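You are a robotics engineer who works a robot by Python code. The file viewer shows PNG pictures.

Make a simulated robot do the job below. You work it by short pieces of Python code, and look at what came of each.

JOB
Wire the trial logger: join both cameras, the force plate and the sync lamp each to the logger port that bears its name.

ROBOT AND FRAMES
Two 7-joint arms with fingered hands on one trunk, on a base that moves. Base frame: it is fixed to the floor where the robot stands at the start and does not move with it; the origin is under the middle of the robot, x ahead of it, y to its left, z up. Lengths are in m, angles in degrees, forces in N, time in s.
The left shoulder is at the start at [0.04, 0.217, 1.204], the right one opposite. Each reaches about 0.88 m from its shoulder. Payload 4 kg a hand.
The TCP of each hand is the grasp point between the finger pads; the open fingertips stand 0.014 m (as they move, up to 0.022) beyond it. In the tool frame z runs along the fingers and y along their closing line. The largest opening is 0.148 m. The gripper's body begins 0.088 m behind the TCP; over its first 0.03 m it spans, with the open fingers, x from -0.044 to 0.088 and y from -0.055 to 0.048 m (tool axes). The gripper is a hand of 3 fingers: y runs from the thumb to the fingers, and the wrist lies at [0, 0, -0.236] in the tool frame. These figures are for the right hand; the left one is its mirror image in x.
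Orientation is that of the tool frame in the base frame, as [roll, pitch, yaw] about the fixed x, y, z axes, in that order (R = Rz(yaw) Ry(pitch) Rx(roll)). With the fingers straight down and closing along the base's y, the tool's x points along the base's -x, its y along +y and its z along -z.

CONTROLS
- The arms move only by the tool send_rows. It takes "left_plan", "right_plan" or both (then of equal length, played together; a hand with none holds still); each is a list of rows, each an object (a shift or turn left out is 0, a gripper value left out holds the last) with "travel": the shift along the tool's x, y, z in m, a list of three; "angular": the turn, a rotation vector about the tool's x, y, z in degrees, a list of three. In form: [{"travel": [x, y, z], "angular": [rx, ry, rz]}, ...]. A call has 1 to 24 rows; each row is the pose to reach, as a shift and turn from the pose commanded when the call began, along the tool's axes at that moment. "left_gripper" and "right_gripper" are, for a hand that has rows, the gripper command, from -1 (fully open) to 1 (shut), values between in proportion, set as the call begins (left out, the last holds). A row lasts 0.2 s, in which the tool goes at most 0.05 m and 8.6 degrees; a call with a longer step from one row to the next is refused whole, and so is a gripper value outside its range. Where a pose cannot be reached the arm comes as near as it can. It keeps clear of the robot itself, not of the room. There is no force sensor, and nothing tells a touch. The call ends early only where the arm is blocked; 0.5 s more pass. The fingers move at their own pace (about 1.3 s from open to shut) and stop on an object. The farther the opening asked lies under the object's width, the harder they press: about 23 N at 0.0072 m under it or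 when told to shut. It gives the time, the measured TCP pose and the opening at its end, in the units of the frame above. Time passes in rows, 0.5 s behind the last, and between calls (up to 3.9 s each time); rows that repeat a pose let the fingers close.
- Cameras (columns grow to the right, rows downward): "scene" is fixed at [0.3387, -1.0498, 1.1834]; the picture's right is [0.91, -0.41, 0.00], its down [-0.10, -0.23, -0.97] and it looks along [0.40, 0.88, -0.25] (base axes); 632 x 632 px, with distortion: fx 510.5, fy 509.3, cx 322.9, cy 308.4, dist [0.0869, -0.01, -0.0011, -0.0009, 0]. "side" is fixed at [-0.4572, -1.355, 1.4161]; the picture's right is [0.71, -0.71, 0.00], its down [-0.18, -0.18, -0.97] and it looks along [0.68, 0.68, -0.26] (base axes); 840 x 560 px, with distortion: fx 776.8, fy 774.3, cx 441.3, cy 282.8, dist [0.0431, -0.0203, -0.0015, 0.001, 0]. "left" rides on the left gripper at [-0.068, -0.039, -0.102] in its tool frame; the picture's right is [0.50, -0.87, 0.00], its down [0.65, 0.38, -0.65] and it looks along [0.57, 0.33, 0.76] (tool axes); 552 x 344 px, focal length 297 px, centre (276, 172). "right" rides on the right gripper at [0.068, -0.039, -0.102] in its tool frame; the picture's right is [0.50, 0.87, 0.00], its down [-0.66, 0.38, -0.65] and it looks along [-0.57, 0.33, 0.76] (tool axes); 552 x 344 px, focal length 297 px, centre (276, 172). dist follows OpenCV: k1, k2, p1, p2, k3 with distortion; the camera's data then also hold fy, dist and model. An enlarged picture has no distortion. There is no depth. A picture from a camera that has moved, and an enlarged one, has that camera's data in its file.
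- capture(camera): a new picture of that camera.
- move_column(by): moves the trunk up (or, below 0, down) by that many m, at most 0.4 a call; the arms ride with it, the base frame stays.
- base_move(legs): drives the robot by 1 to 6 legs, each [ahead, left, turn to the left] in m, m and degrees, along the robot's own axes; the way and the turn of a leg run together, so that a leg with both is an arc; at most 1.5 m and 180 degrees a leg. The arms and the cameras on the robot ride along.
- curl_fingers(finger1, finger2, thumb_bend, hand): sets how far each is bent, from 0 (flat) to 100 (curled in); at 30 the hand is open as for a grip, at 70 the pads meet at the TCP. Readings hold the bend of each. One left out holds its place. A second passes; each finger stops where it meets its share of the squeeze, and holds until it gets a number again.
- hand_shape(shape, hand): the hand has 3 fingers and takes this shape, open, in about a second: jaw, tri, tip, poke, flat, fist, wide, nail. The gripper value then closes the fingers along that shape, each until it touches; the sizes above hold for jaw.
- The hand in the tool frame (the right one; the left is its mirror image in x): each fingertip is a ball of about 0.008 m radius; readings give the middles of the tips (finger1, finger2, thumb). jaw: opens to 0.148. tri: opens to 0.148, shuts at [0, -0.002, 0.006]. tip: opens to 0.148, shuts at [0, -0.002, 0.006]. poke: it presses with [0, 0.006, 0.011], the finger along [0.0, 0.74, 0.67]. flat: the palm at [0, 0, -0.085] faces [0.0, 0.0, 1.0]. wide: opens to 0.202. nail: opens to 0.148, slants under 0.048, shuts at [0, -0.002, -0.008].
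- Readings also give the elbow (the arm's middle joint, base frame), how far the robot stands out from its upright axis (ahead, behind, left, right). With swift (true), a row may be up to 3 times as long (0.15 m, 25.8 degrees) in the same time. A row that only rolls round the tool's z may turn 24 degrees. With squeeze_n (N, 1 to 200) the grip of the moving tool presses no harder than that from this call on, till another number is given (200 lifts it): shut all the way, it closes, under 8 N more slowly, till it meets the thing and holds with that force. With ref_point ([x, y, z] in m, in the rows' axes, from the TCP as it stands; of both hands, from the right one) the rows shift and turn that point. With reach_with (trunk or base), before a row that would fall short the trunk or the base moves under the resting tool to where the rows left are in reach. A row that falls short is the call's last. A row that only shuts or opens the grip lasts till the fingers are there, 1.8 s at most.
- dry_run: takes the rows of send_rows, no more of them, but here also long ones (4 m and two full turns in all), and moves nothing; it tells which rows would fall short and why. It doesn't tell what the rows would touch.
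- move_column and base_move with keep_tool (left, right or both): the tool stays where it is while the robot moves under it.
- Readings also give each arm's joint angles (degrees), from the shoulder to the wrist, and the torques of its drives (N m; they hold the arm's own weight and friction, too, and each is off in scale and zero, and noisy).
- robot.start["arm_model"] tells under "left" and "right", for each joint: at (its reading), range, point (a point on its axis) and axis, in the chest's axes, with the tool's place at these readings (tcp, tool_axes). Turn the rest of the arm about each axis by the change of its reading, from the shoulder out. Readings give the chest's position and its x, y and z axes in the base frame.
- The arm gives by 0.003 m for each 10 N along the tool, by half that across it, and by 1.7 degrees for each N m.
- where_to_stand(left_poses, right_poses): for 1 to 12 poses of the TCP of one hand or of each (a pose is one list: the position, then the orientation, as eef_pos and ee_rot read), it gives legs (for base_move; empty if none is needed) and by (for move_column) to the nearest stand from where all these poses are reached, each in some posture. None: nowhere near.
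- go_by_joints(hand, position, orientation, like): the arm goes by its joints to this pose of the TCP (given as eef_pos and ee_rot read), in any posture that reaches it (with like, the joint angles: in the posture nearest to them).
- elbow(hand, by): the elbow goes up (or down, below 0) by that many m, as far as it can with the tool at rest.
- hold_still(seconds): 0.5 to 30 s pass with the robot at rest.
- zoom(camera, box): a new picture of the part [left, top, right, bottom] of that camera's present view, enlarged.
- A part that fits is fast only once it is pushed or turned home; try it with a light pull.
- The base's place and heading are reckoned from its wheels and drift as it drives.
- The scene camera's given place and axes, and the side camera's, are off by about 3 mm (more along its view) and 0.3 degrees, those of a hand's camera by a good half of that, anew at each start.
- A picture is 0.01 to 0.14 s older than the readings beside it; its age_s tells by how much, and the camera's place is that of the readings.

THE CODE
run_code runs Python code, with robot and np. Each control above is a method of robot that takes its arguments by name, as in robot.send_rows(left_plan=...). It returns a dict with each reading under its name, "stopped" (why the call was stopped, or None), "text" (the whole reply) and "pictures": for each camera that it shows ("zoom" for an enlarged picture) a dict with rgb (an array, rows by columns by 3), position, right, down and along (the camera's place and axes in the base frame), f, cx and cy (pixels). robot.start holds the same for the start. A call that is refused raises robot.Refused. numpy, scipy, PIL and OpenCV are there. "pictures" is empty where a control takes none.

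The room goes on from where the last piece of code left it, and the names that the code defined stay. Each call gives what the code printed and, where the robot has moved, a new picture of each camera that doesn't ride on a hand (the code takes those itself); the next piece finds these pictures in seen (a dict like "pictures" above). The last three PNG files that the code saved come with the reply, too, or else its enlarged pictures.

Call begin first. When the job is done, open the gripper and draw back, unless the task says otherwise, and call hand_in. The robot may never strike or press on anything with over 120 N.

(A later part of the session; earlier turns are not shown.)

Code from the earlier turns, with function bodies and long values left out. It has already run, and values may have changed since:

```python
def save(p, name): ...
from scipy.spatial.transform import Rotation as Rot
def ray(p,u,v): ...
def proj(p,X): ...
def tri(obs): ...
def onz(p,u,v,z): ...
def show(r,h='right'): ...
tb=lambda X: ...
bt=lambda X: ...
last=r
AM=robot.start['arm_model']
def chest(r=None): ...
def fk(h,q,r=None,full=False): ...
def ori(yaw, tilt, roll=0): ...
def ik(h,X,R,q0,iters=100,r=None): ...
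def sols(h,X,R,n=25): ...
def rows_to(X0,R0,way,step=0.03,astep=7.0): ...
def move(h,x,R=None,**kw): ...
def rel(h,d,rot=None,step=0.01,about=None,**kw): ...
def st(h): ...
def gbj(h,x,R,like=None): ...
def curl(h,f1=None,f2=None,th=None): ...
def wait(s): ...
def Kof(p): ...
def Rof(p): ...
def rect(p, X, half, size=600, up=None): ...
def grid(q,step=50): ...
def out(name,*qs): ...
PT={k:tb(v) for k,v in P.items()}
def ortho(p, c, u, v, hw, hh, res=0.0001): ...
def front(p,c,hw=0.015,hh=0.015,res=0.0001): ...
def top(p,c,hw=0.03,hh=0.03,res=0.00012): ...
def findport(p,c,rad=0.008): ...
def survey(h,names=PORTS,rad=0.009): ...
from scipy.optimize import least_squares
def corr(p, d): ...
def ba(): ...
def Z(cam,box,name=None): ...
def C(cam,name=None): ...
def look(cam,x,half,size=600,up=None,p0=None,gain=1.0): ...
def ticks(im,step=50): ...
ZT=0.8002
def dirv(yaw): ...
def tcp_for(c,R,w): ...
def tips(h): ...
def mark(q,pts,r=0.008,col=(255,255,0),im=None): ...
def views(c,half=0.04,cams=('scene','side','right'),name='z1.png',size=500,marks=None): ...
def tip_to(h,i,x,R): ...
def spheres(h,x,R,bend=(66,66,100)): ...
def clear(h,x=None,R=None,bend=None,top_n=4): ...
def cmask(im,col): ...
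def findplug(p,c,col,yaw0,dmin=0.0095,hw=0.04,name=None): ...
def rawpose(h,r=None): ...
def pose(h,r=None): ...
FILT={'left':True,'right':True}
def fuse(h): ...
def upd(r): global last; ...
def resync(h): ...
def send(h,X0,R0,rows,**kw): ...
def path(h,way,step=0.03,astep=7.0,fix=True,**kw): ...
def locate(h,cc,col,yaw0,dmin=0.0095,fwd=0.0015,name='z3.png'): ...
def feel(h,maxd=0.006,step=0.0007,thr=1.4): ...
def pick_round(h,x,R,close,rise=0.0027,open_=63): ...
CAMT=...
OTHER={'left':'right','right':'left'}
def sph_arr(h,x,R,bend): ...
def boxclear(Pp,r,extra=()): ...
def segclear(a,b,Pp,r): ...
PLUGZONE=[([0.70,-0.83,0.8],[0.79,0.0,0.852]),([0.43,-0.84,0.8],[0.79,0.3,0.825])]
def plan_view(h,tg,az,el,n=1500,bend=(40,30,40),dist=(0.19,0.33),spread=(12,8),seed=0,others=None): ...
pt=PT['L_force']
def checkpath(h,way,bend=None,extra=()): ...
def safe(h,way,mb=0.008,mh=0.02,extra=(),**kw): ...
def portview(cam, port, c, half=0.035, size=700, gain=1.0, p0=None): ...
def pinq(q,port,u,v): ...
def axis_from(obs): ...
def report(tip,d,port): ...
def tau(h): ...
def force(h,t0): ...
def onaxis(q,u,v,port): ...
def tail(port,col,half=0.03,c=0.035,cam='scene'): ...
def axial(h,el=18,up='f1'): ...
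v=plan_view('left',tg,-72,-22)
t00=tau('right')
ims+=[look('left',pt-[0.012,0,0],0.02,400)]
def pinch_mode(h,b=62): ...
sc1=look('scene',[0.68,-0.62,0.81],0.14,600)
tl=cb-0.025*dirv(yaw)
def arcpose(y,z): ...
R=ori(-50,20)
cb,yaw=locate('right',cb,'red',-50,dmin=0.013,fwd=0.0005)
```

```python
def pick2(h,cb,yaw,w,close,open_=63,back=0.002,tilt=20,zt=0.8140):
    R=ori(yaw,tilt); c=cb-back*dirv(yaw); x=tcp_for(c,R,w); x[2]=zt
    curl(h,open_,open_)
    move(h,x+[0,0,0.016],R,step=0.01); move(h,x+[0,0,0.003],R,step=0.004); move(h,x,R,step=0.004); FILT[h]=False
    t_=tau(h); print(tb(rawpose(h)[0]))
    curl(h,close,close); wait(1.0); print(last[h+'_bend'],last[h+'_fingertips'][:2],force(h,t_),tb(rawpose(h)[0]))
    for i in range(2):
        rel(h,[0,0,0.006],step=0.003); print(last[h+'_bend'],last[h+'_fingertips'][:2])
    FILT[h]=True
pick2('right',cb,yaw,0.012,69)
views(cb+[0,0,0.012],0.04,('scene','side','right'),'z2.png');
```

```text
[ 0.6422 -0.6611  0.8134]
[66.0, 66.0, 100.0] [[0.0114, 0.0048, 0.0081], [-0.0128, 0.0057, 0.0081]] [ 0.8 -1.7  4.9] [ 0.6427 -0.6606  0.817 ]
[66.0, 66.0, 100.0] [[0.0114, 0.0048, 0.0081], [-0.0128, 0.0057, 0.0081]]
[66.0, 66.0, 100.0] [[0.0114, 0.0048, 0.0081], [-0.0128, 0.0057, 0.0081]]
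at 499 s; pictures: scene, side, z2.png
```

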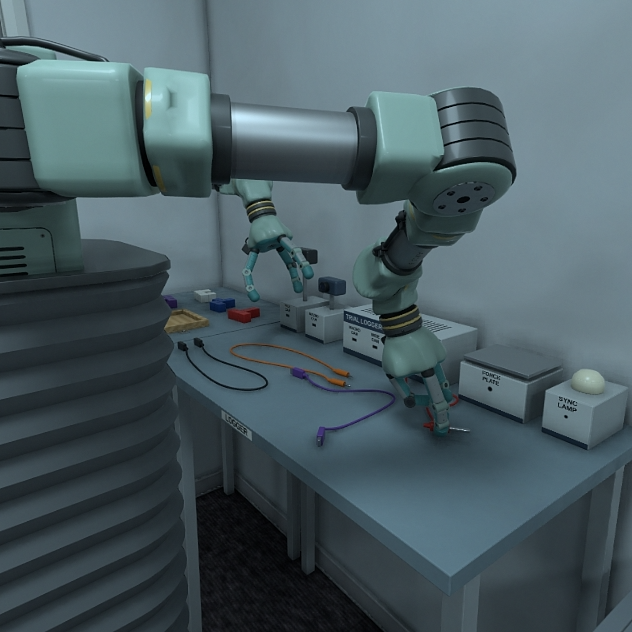

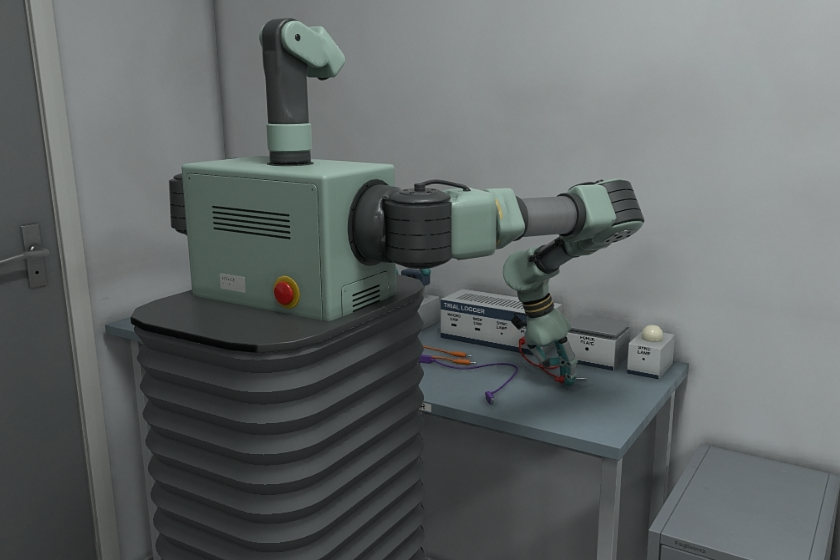

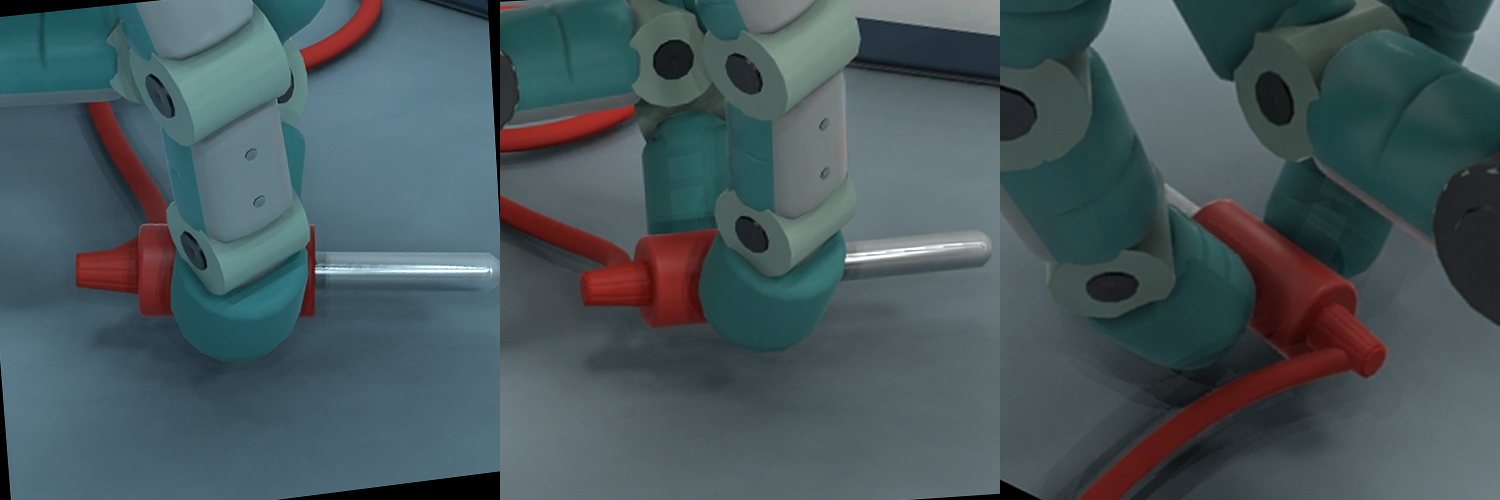

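```python
cs=[([0.645,-0.70,0.845],-50),([0.66,-0.71,0.85],-25),([0.69,-0.675,0.848],0),([0.7136,-0.660,0.8455],0)]
path('right',[(tcp_for(c,ori(y,20),0.005),ori(y,20)) for c,y in cs],step=0.012,astep=4); st('right')
port='force_dev'; pt=PT[port]; tg=[pt,pt-[0.02,0,0],pt-[0.045,0,0]]
vA=plan_view('left',tg,-70,-22,dist=(0.22,0.38)); vB=plan_view('left',tg,-78,-50,spread=(10,10),dist=(0.22,0.4))
```

```text
right tb [ 0.7068 -0.6607  0.8492] yaw -0.0 tilt 20.1 roll -0.0 q [90, 39, -117, 90, 85, -61, 80] bend [66.0, 66.0, 100.0] tips [[0.0114, 0.0048, 0.0081], [-0.0128, 0.0057, 0.0081], [-0.0001, 0.0276, -0.0383]]
view (-69, -21, 0.28, 32, np.float64(0.013), np.float64(0.038), np.float64(0.025), np.float64(0.004)) [ 0.7145 -0.5242  0.8955] -125 [  79.    5.  -93.   65. -111.   59.   97.]
no view 402
at 504 s; pictures: scene, side
```

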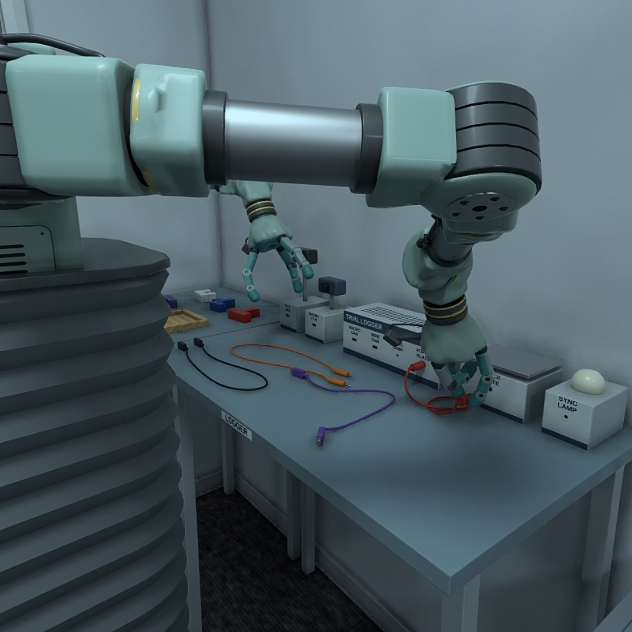

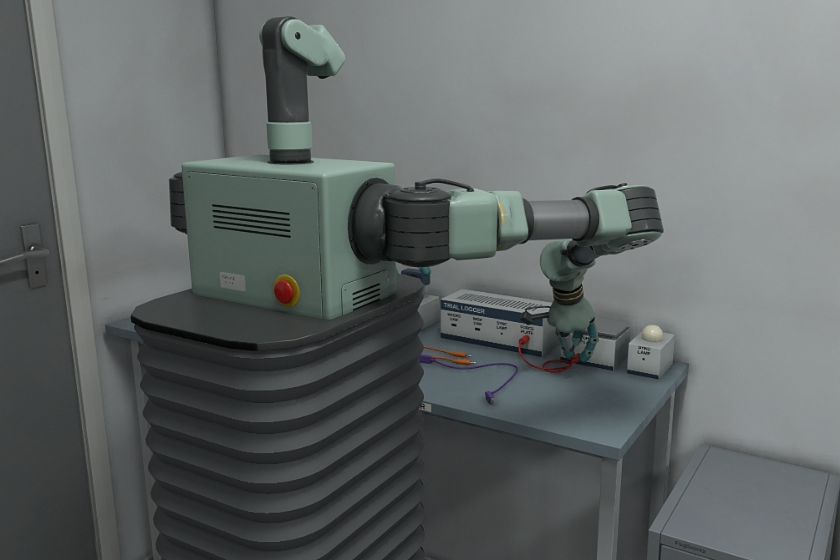

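```python
def shoulder(h):
    cp,cR=chest(); return tb(cp+cR@np.array(AM[h]['point'][1]))
def plan_view(h,tg,az,el,n=2500,bend=(40,30,40),dist=(0.22,0.38),spread=(12,8),seed=0,others=None,mh=0.055,mb=0.018):
    rg=np.random.default_rng(seed); tg=np.atleast_2d(tg); c0=tg.mean(0); o=OTHER[h]
    Po,ro,_=sph_arr(o,tb(pose(o)[0]),pose(o)[1],last[o+'_bend']) if others is None else others
    cand=[]; sx=1 if h=='right' else -1; sh=shoulder(h)
    for i in range(n):
        a=az+rg.uniform(-1,1)*spread[0]; e=el+rg.uniform(-1,1)*spread[1]; d=rg.uniform(*dist)
        v=np.cos(np.radians(e))*dirv(a)+np.array([0,0,np.sin(np.radians(e))]); cp=c0-d*v
        a2=a+rg.uniform(-25,25); tl=rg.uniform(-15,35)
        R=Rot.from_rotvec(bt(dirv(a2-90))*np.radians(tl)).as_matrix()@ori(a2+60*sx,0)
        x=cp-tb(R@CAMT[h][0])
        if np.linalg.norm(x-0.236*tb(R[:,2])-sh)>0.615: continue
        cc=(bt(tg)-bt(cp))@R@CAMT[h][1].T; uv=297*cc[:,:2]/cc[:,2:]
        if (np.abs(uv[:,0])>200).any() or (np.abs(uv[:,1])>125).any(): continue
        Pp,r,nm=sph_arr(h,x,R,bend); bc=boxclear(Pp,r,PLUGZONE)
        if bc<mb: continue
        hc=(np.linalg.norm(Pp[:,None]-Po[None],axis=2)-r[:,None]-ro[None]).min()
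        if hc<mh: continue
        fm=np.array([k[:2] in('f1','f2','th') for k in nm])
        own=min(segclear(cp,t_,Pp[fm],r[fm]) for t_ in tg); oth=min(segclear(cp,t_,Po,ro) for t_ in tg)
        if own<0.006 or oth<0.002: continue
        cand.append((d*6+abs(a-az)/20+abs(e-el)/8+abs(tl)/80-min(own,0.015)*40-min(oth,0.01)*60,x,R,[round(float(u),3) for u in (a,e,d,tl,bc,hc,own,oth)],a2+60*sx))
    cand.sort(key=lambda c:c[0])
    for sc_,x,R,info,y in cand[:30]:
        q,ok=ik(h,bt(x),R,last[h+'_joint angles'])
        if ok and q[3]>25: print('view',info,x,round(y),q.round()); return x,R,y
    print('no view',len(cand)); return None
vA=plan_view('left',tg,-68,-20); vB=plan_view('left',tg,-72,-55,spread=(12,12))
def twoviews(h,vA,vB,port,off=0.03,half=0.04):
    pt=PT[port]
    safe(h,[(vB[0]+[-0.04,0.04 if h=='left' else -0.04,0.02],vB[1]),vB[:2]]); qb=portview(h,port,pt-[off,0,0],half)
    safe(h,[(vA[0]+[-0.02,0.0,0.06],vA[1]),vA[:2]]); qa=portview(h,port,pt-[off,0,0],half)
    ax=[pt-[d,0,0] for d in np.arange(0,0.09,0.01)]
    out('z1.png',mark(qa,ax,0.0002),mark(qb,ax,0.0002)); return qa,qb
if vA and vB: qa,qb=twoviews('left',vA,vB,port)
```

```text
view [-68.315, -20.059, 0.356, 25.298, 0.024, 0.088, 0.02, 0.003] [ 0.6891 -0.4499  0.9038] -122 [  82.   15.  -95.   79. -116.   66.  105.]
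view [-74.792, -43.067, 0.377, 17.523, 0.098, 0.098, 0.026, 0.003] [ 0.7306 -0.4901  1.024 ] -126 [  96.   -0.  -95.   52. -103.   86.   80.]
left port not found
left port seen 7.4 7.4 shift mm [1.1695 0.514  0.0949]
at 512 s; pictures: scene, side, z1.png
```

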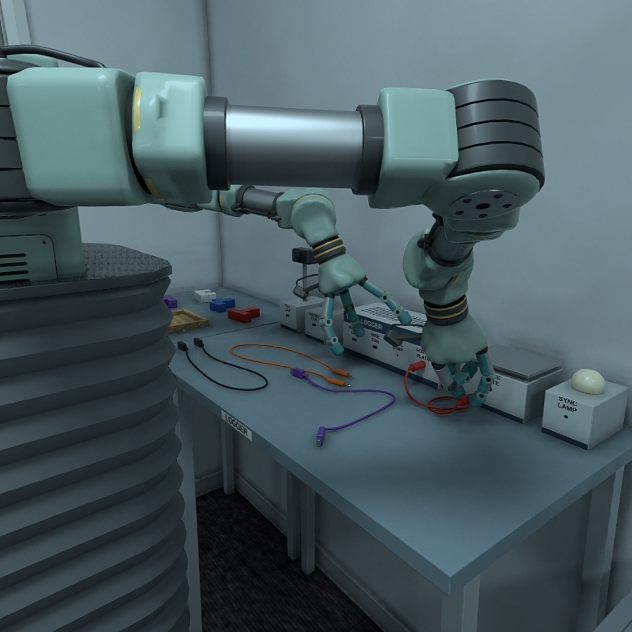

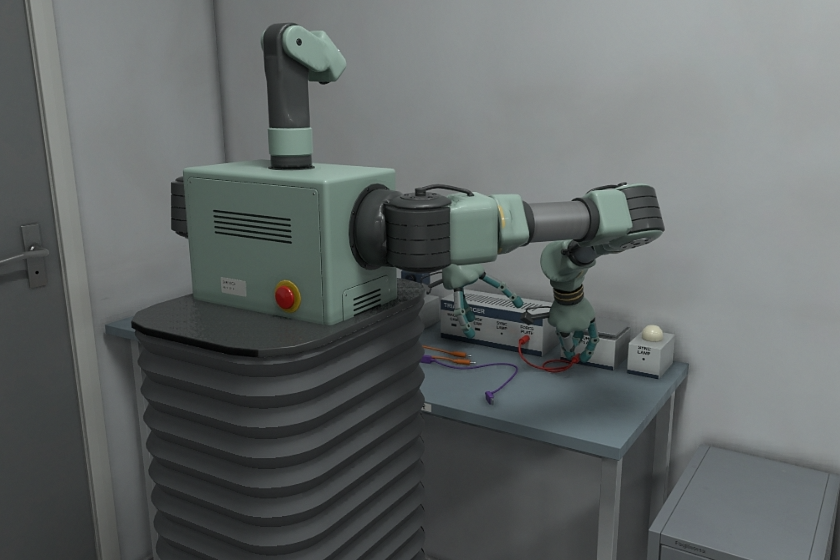

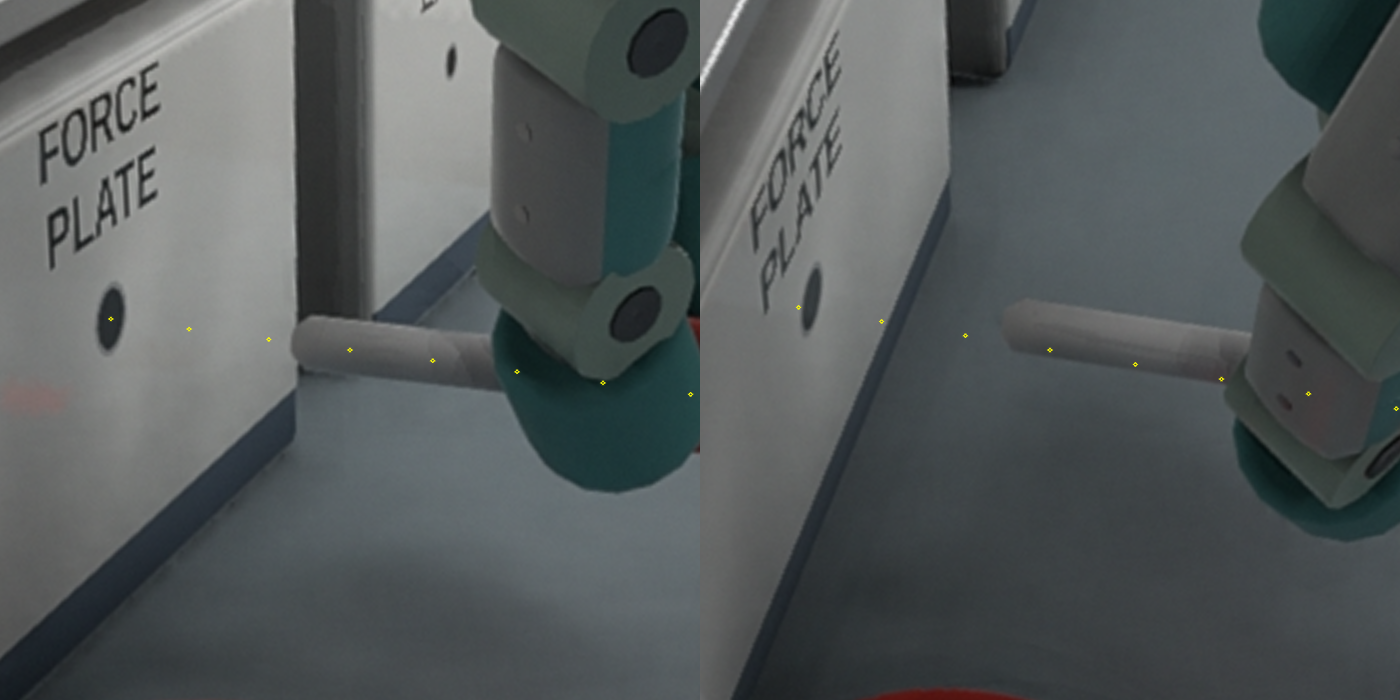

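```python
qb2=pinq(qb,port,112,299)
tip,d,e=axis_from([(qa,(291,342),(490,363)),(qb2,(301,322),(530,358))]); print(e); report(tip,d,port)
pts=[tip-d*s for s in (0,0.03,0.06,0.07)]
qs=views(tip-d*0.055,0.025,('scene','side','right'),'z1.png',500,marks=pts)
```

```text
[0.08, 0.08]
tip-port mm [-21.9508  -2.2382  -0.8146] yaw -0.9 pitch -1.7
at 512 s; pictures: z1.png
```

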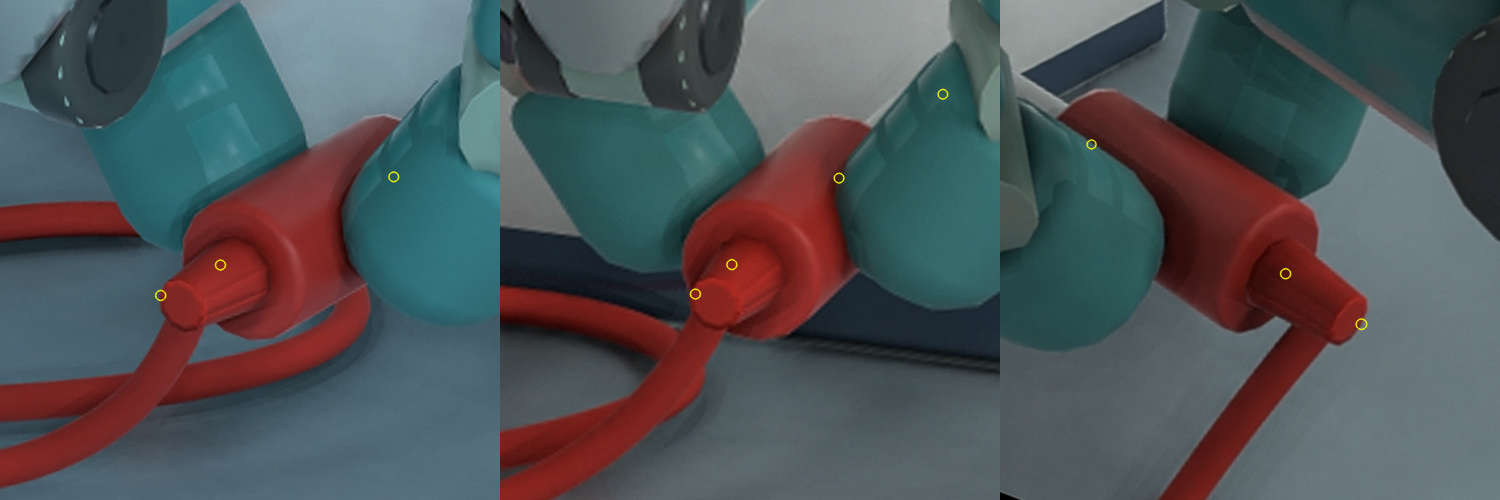

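```python
def fitaxis(tip0,pts,lines=()):
    # pts: (view,(u,v),s,sigma): point s behind the tip; lines: (view,(u,v),sigma): somewhere on the axis
    def unpack(x): return x[:3],np.array([np.cos(x[4])*np.cos(x[3]),np.cos(x[4])*np.sin(x[3]),np.sin(x[4])])
    def res(x):
        tp,d=unpack(x); r=[]
        for q,uv,s,sg in pts:
            X=bt(tp-d*s); r+=list((proj(q,X)[0]-uv)/q['f']*((X-q['position'])@q['along'])/sg)
        for q,uv,sg in lines:
            o,rd=ray(q,*uv); n=np.cross(rd,bt(d)); r.append((bt(tp)-o)@n/np.linalg.norm(n)/sg)
        return np.array(r)
    s=least_squares(res,np.r_[tip0,0,0],x_scale=1e-3); print('res',res(s.x).round(1)); return unpack(s.x)
tip,d=fitaxis(tip,[(qa,(291,342),0,.0002),(qb2,(301,322),0,.0002),(qs[0],(183,306),.07,.0005),(qs[1],(217,303),.07,.0006),(qs[2],(348,321),.07,.0008)],[(qa,(490,363),.0002),(qb2,(530,358),.0002)])
report(tip,d,port)
def align(h,tip,d,port,gap,roll=0,dz=0.0):
    yw=np.degrees(np.arctan2(d[1],d[0])); pc=np.degrees(np.arcsin(d[2]))
    FILT[h]=False
    rel(h,PT[port]-[gap,0,-dz]-tip,rot=[-roll,pc,-yw],about=tip,step=0.004)
align('right',tip,d,port,0.003,dz=0.0003)
qa=look('left',pt-[0.012,0,0],0.02,600)
out('z1.png',qa)
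```

```text
res [-0.1  0.2 -1.  -0.  -1.4  0.3 -0.8  0.2  2.8 -0.  -0.5  1. ]
tip-port mm [-21.7819  -2.4135  -0.9651] yaw 0.3 pitch -1.1
at 514 s; pictures: scene, side, z1.png
```

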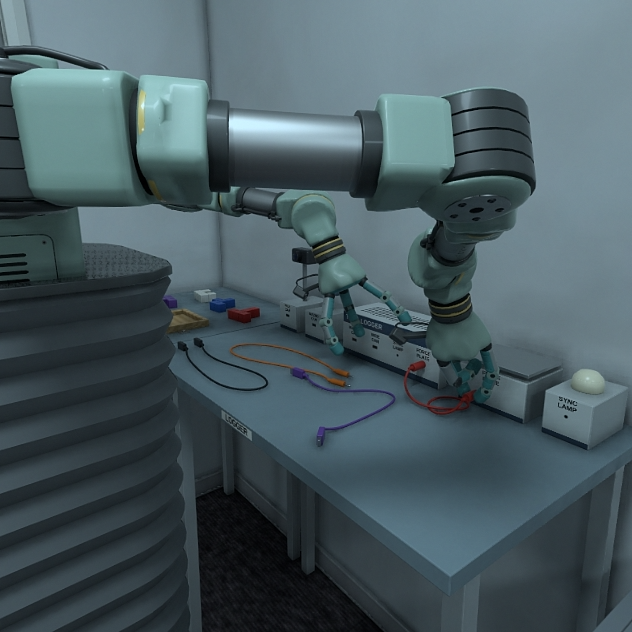

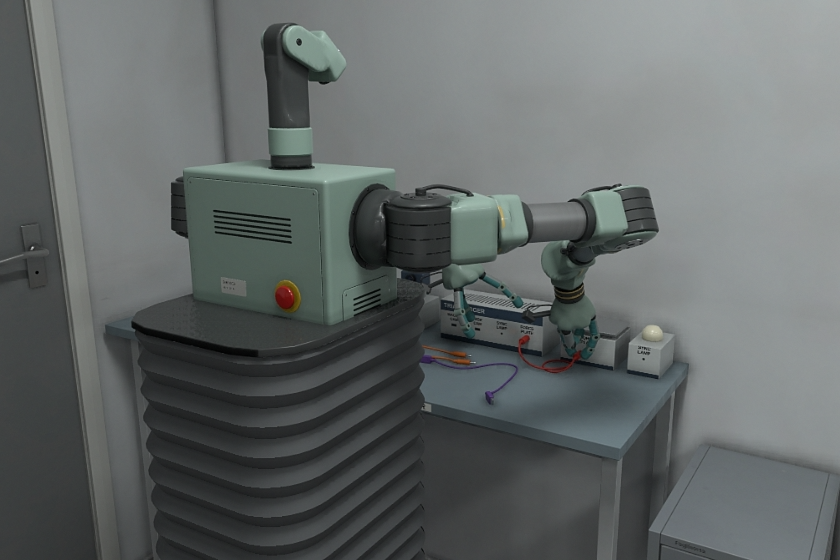

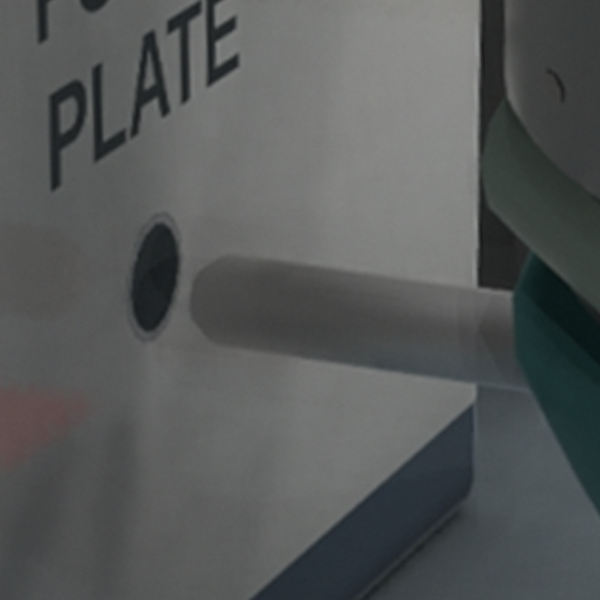

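```python
def push(h,steps,fmax,t0,cam,port,every=3,half=0.02,off=0.012,dz=0.0):
    ims=[]
    for i,dn in enumerate(steps):
        rel(h,[dn,0,dz]); F=force(h,t0); print(i,F,[t[1] for t in last[h+'_fingertips'][:2]],tb(rawpose(h)[0]),tb(pose(h)[0])[0].round(4))
        if i%every==every-1 or F[0]<-fmax or i==len(steps)-1: ims.append(look(cam,PT[port]-[off,0,0],half,400))
        if F[0]<-fmax: break
    out('z1.png',*ims[-5:])
rel('right',[0.001,0,0.0009]); t0=tau('right')
push('right',[0.002]*4,5,t0,'left',port,every=1)
```

```text
0 [-1.7 -0.8  1.9] [0.0048, 0.0057] [ 0.7269 -0.6584  0.8487] 0.7279
1 [-0.5 -0.8  0.4] [0.0048, 0.0057] [ 0.7284 -0.6575  0.8503] 0.7299
2 [-0.5 -0.7 -0.9] [0.0048, 0.0052] [ 0.7318 -0.6575  0.8505] 0.7319
3 [-0.7 -1.2  0.4] [0.0048, 0.0052] [ 0.7342 -0.6584  0.8508] 0.7339
at 517 s; pictures: scene, side, z1.png
```

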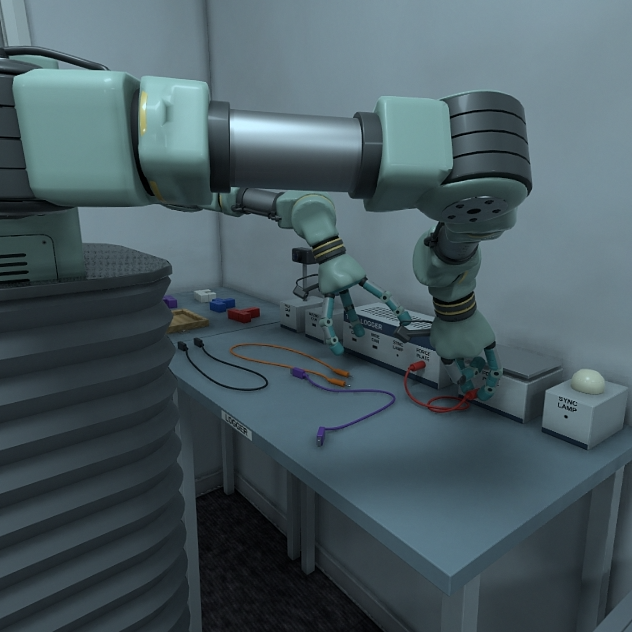

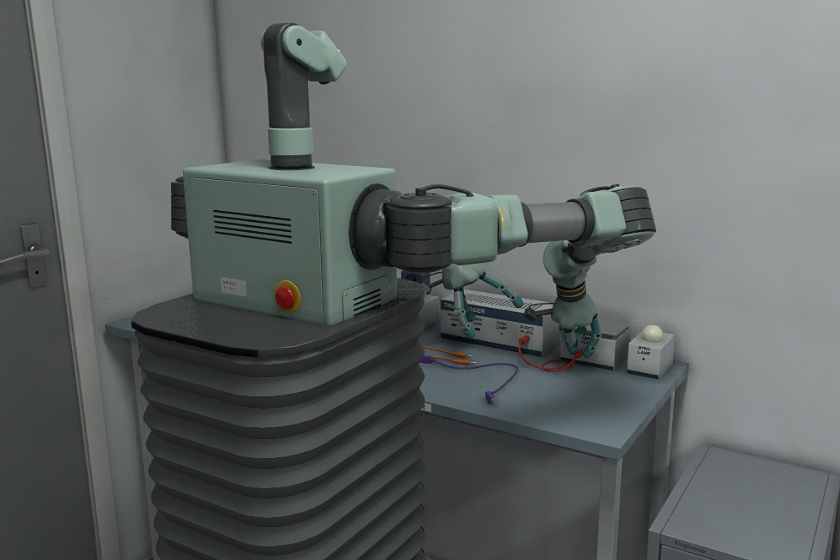

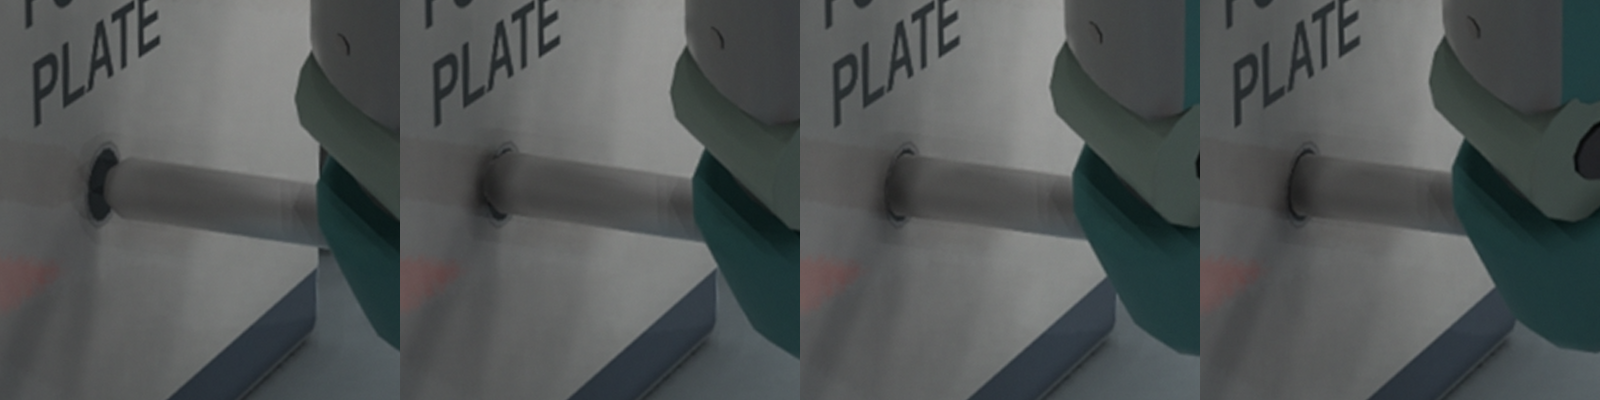

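```python
push('right',[0.003]*4+[0.002]*4,7.5,t0,'left',port,every=2)
print(tail(port,'red')[0])
out('z2.png',mark(look('scene',pt-[0.02,0,0],0.07,600,gain=1.3),[pt-[d,0,0] for d in (0,0.03,0.04,0.05)],0.0005))
```

```text
0 [-1.7 -1.2  1.2] [0.0048, 0.0052] [ 0.7362 -0.6574  0.8508] 0.7369
1 [-2.5 -0.6  0.1] [0.0048, 0.0052] [ 0.7388 -0.6589  0.8499] 0.7399
2 [-3.5 -1.1 -0.6] [0.0039, 0.0028] [ 0.7414 -0.6583  0.8495] 0.7429
3 [-5.  -0.7  0.4] [0.0028, 0.0026] [ 0.7435 -0.657   0.8491] 0.7459
4 [-6.8 -0.8  0.8] [0.0023, 0.002] [ 0.7454 -0.6585  0.8502] 0.7479
5 [-4.5 -1.  -0.2] [0.0023, 0.002] [ 0.7477 -0.658   0.85  ] 0.7499
6 [-5.3 -0.9  0.2] [0.0023, 0.002] [ 0.75   -0.6591  0.8497] 0.7519
7 [-6.  -1.2 -0.6] [0.0022, 0.002] [ 0.7503 -0.6579  0.85  ] 0.7539
74.5
at 522 s; pictures: scene, side, z1.png, z2.png
```

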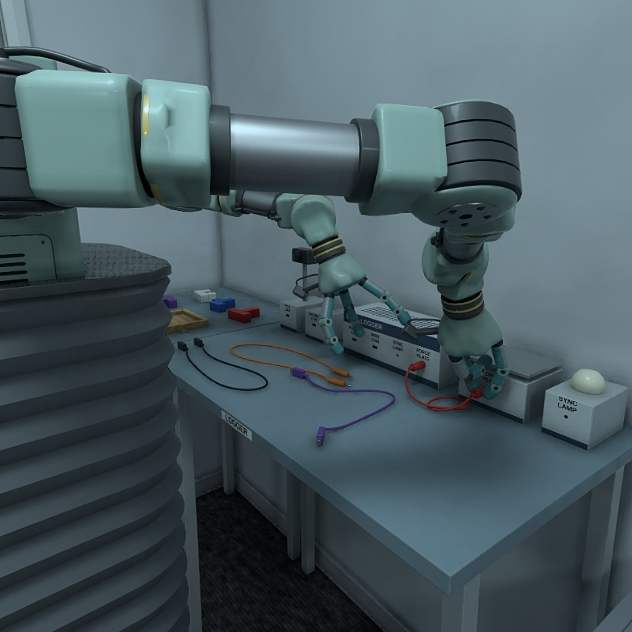

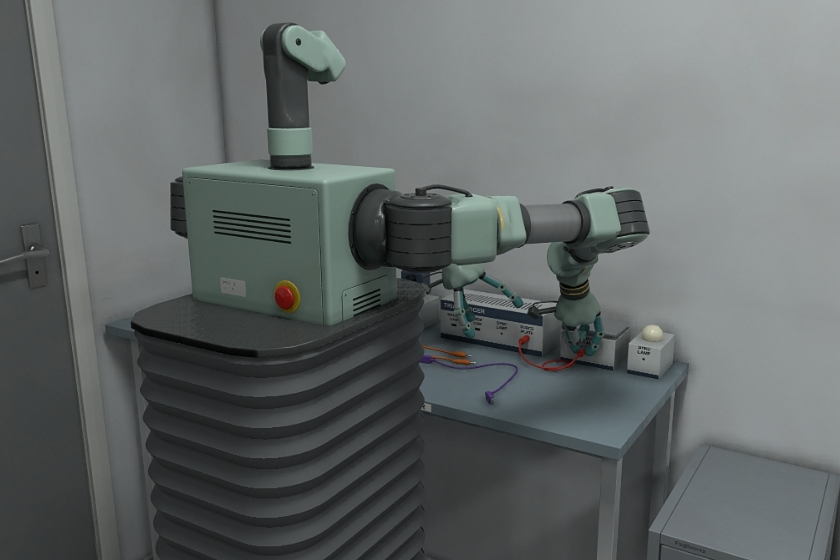

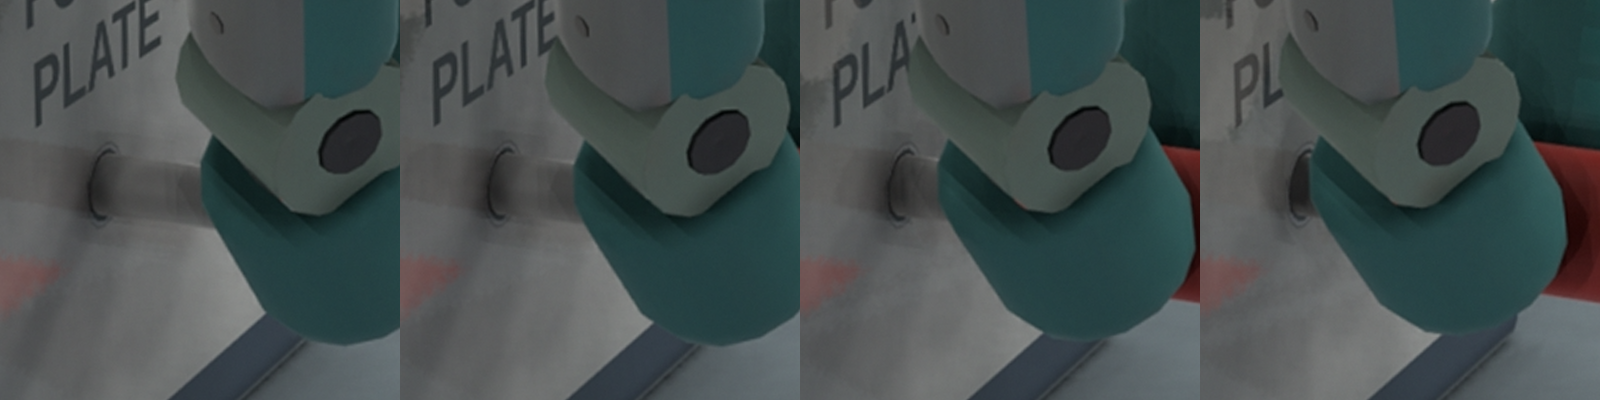

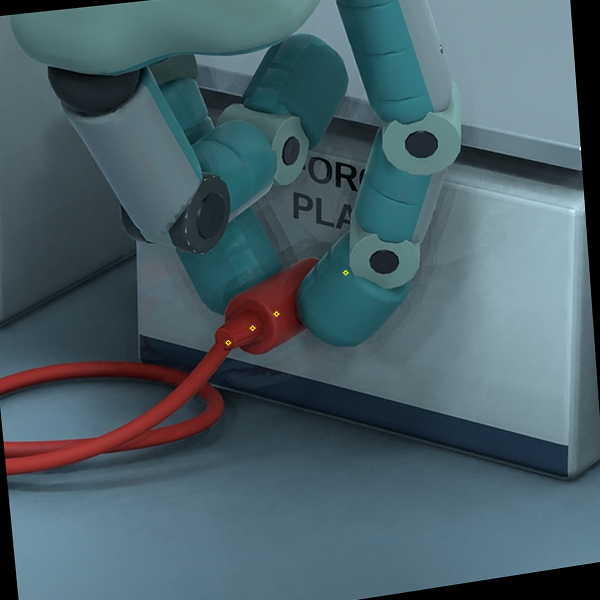

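```python
def release_pinch(h,back=0.006,b=61):
    rel(h,[-back,0,0],step=0.004); curl(h,b,b); FILT[h]=True
    rel(h,[-0.010,0,0.004],step=0.006); rel(h,[-0.025,0,0.055],step=0.015)
def tri_mode(h,g=0.45):
    curl(h,40,40); upd(robot.hand_shape(shape='tri',hand=h)); wait(1.0)
    upd(robot.send_rows(**{h+'_plan':[{}]*3,h+'_gripper':g})); wait(0.5)
def go_axial(h,port,depth,el=20,dz=0.0008,via=90):
    pt=PT[port]; Ra=ori(180,el-90); xa=pt+[-depth,0,dz]-tb(Ra@np.array([0,0,0.006])); print(clear(h,xa,Ra,(58,58,58),3))
    safe(h,[([0.65,pt[1],0.96],ori(180,-35)),(xa+[-0.03,0,0.09],Ra),(xa+[0,0,0.035],Ra)])
    safe(h,[(xa,Ra)],step=0.008); st(h); print(tips(h))
release_pinch('right')
safe('left',[(vA[0]+[-0.03,0.08,0.05],vA[1])])
safe('right',[([0.65,-0.68,0.97],ori(0,10)),([0.64,-0.68,0.98],ori(90,0)),([0.64,-0.68,0.98],ori(180,-20))])
tri_mode('right')
out('z2.png',mark(look('scene',pt-[0.025,0,0],0.035,500,gain=1.3),[pt-[d,0,0] for d in (0,0.03,0.04,0.05)],0.0005))
go_axial('right',port,0.031)
safe('left',[vA[:2]])
views(pt-[0.025,0,0],0.035,('scene','left','right'),'z1.png',500);
```

```text
[(('th0', 'force'), np.float64(11.7)), (('f11', 'table'), np.float64(17.4)), (('f21', 'table'), np.float64(17.4))]
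right tb [ 0.7437 -0.6595  0.8431] yaw -179.8 tilt -70.0 roll 0.1 q [53, 45, -90, 99, -2, -66, -60] bend [59.0, 59.0, 59.0] tips [[0.024, 0.0133, 0.0056], [-0.0239, 0.014, 0.0059], [0.0002, -0.0297, 0.0065]]
[[ 0.7444 -0.6835  0.8287]
 [ 0.7445 -0.6356  0.8278]
 [ 0.76   -0.6597  0.8687]]
at 550 s; pictures: scene, side, z2.png, z1.png
```

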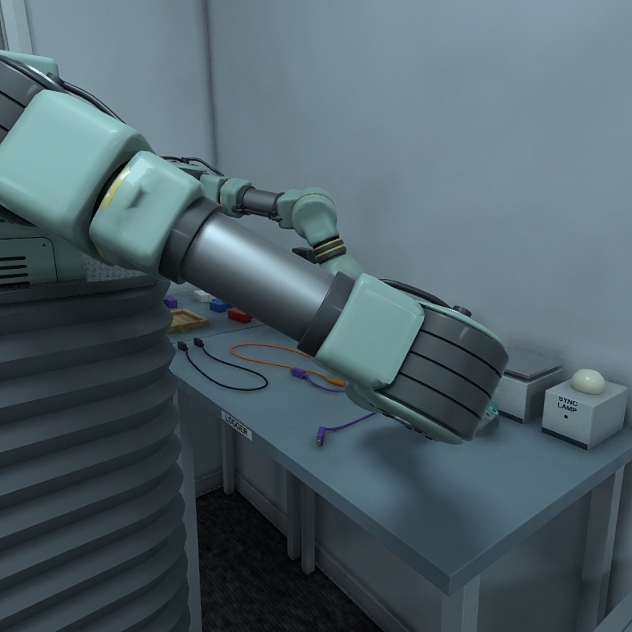

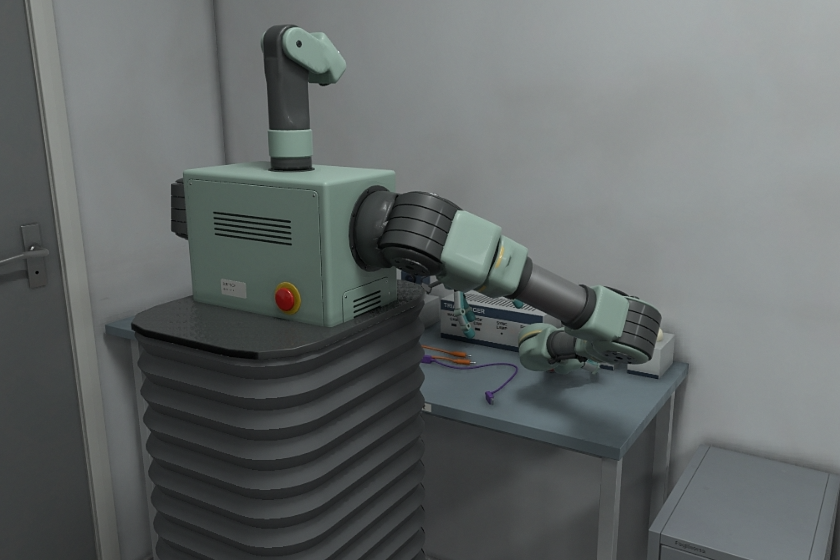

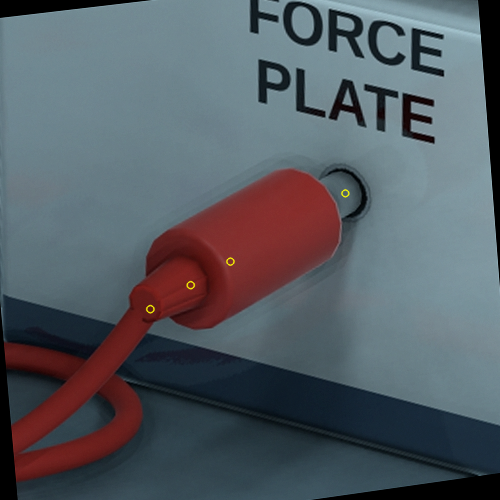

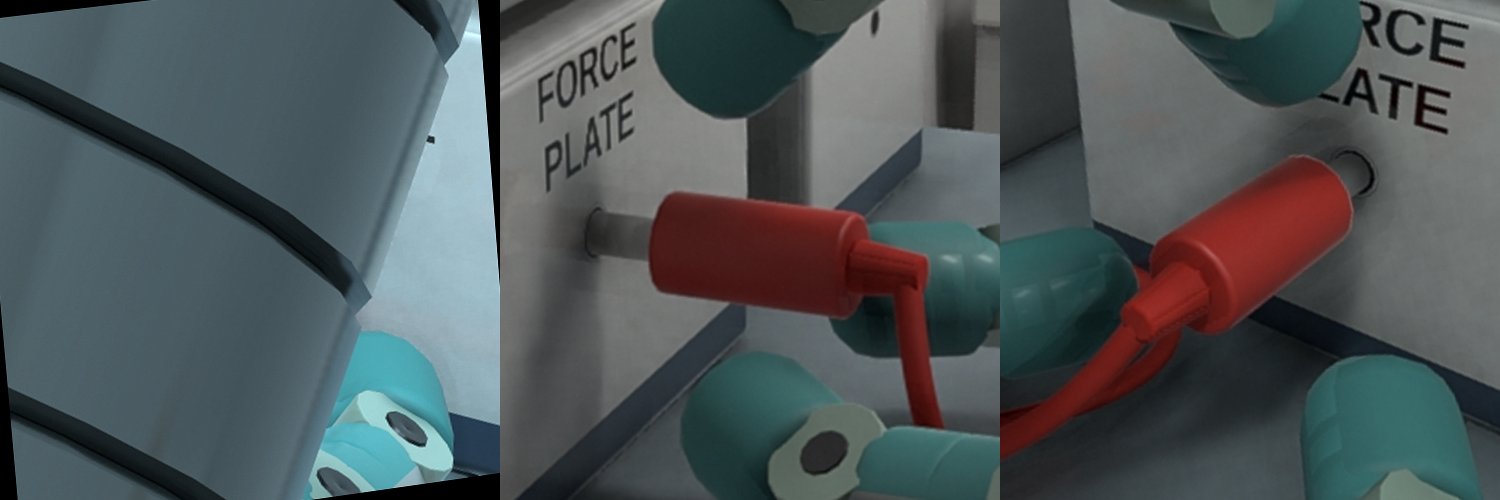

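```python
print(tb(np.array(last['right_elbow'])))
upd(robot.elbow(hand='right',by=0.12)); print(tb(np.array(last['right_elbow'])),tb(rawpose('right')[0])); st('right')
def drive_home(h,port,cam,fmax,n=18,step=0.0015,half=0.025,off=0.018):
    global t00
    FILT[h]=False; t00=tau(h)
    upd(robot.send_rows(**{h+'_plan':[{}]*4,h+'_gripper':1.0})); print(last[h+'_grip_width'],last[h+'_fingertips'],force(h,t00))
    ims=[look(cam,PT[port]-[off,0,0],half,400)]
    for i in range(n):
        rel(h,[step,0,0]); F=force(h,t00); print(i,F,tb(rawpose(h)[0]),tb(pose(h)[0])[0].round(4))
        if i%5==4 and i<n-1: ims.append(look(cam,PT[port]-[off,0,0],half,400))
        if F[0]<-fmax: break
    ims.append(look(cam,PT[port]-[off,0,0],half,400)); out('z1.png',*ims)
drive_home('right',port,'left',23,n=17)
```

```text
[ 0.365  -0.8648  1.036 ]
[ 0.4626 -0.7999  1.1584] [ 0.7436 -0.6588  0.8432]
right tb [ 0.7439 -0.6594  0.8429] yaw -179.7 tilt -70.1 roll 0.2 q [86, 31, -145, 99, 8, -81, -14] bend [59.0, 59.0, 59.0] tips [[0.024, 0.0133, 0.0056], [-0.0239, 0.014, 0.0059], [0.0002, -0.0297, 0.0065]]
0.01 [[0.0101, 0.0064, 0.0064], [-0.0119, 0.0067, 0.0062], [-0.0001, -0.0116, 0.0049]] [ 1.2 -0.5  1.2]
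0 [ 1.4 -0.8  0.6] [ 0.7452 -0.6589  0.8431] 0.7454
1 [-3.5 -1.4  1.5] [ 0.7449 -0.6597  0.8437] 0.7469
2 [-5.6 -1.   1.6] [ 0.7455 -0.6597  0.8433] 0.7484
3 [-9.3 -1.   3.7] [ 0.7462 -0.6586  0.8432] 0.7499
4 [-8.5 -1.5  1.6] [ 0.7476 -0.6603  0.8427] 0.7514
5 [-10.6  -1.1   2.9] [ 0.7475 -0.6595  0.843 ] 0.7529
6 [-13.4  -1.3   3.2] [ 0.7477 -0.6606  0.8437] 0.7544
7 [-10.6  -1.2   3.9] [ 0.7517 -0.6595  0.8435] 0.7559
8 [-10.   -1.8   3.4] [ 0.7521 -0.6607  0.8425] 0.7574
9 [-10.8  -2.1   4.1] [ 0.7529 -0.659   0.8424] 0.7589
10 [-8.1 -0.7  2.7] [ 0.7562 -0.6586  0.8439] 0.7604
11 [-6.2 -1.2  1. ] [ 0.7569 -0.6597  0.8433] 0.7619
12 [-9.1 -1.1  2.8] [ 0.7571 -0.6597  0.8431] 0.7634
13 [-12.1  -1.8   3.8] [ 0.7573 -0.6599  0.8431] 0.7649
14 [-14.5  -2.4   3.4] [ 0.7582 -0.6592  0.8439] 0.7664
15 [-18.2  -3.1   5.8] [ 0.7584 -0.6592  0.844 ] 0.7679
16 [-19.8  -2.1   6.4] [ 0.7597 -0.66    0.8441] 0.7694
at 566 s; pictures: scene, side, z1.png
```

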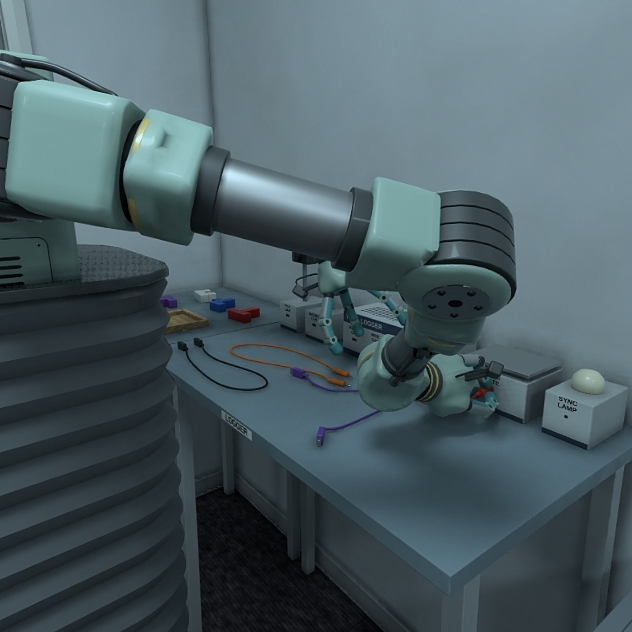

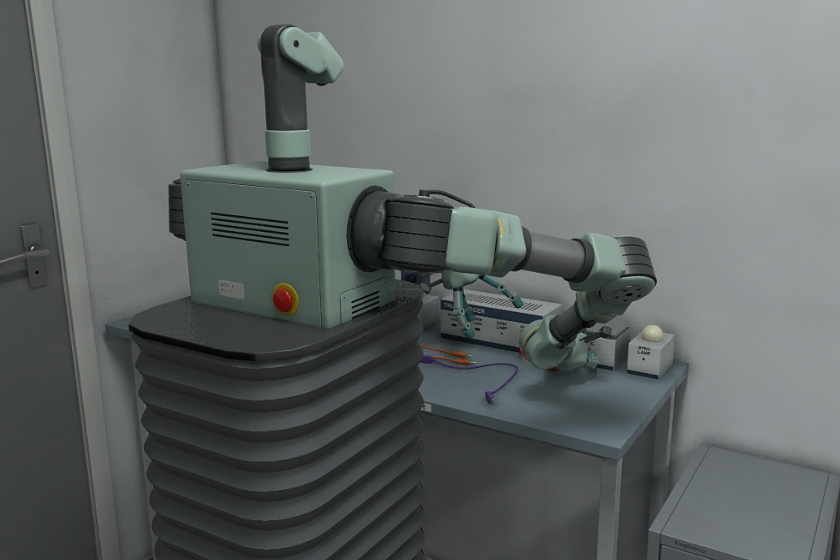

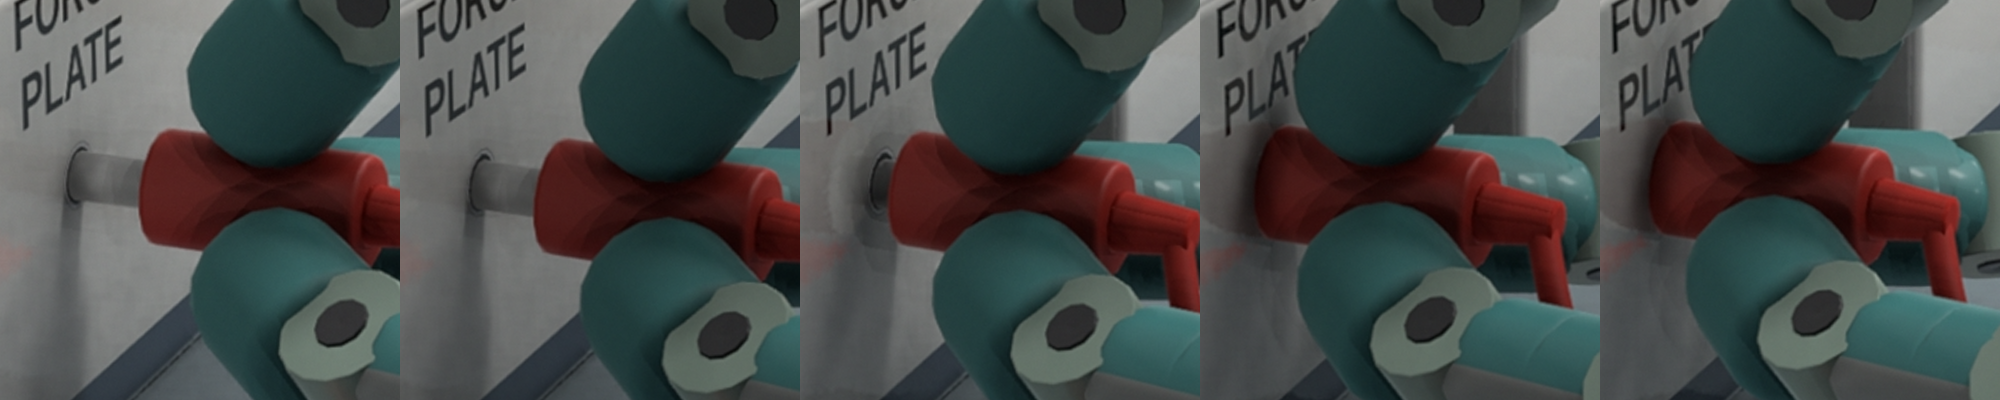

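```python
def pulltest(h,port,cam,fp=4.5,first=0.009):
    rel(h,[-first,0,0],step=0.003); ims=[]
    for i in range(10):
        rel(h,[-0.0012,0,0]); F=force(h,t00); print('pull',F,tb(rawpose(h)[0]))
        if F[0]>fp: break
    ims.append(look(cam,PT[port]-[0.012,0,0],0.02,400))
    rel(h,[0.008,0,0],step=0.003); print('press',force(h,t00),tb(rawpose(h)[0])); rel(h,[-0.0045,0,0],step=0.003); print(force(h,t00))
    return ims
def leave_axial(h,g=0.45):
    upd(robot.send_rows(**{h+'_plan':[{}]*3,h+'_gripper':g}))
    rel(h,[-0.008,0,0],step=0.008); FILT[h]=True
    rel(h,[-0.005,0,0.04],step=0.01); rel(h,[-0.04,0,0.06],step=0.02)
ims=pulltest('right',port,'left'); leave_axial('right')
ims.append(look('left',pt-[0.012,0,0],0.02,400)); out('z1.png',*ims)
safe('left',[(vA[0]+[-0.05,0.2,0.08],vA[1])])
safe('right',[([0.62,-0.68,1.0],ori(180,-20))]); st('right')
views([0.68,-0.55,0.81],0.2,('scene','side'),'z2.png',700);
```

```text
pull [ 1.2 -1.1 -0.7] [ 0.7577 -0.66    0.8438]
pull [ 3.7 -0.7 -1.2] [ 0.7575 -0.66    0.8438]
pull [ 5.9 -1.4 -0.7] [ 0.7578 -0.6597  0.8456]
press [-10.8  -2.    4.6] [ 0.7583 -0.6587  0.843 ]
[-2.9 -1.6  1.9]
right tb [ 0.6199 -0.6799  0.9997] yaw -179.9 tilt -20.0 roll -0.1 q [118, 50, -124, 116, 102, -74, -93] bend [59.0, 59.0, 58.0] tips [[0.0248, 0.0146, 0.0058], [-0.025, 0.0152, 0.0052], [0.0002, -0.0288, 0.0058]]
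at 582 s; pictures: scene, side, z1.png, z2.png
```

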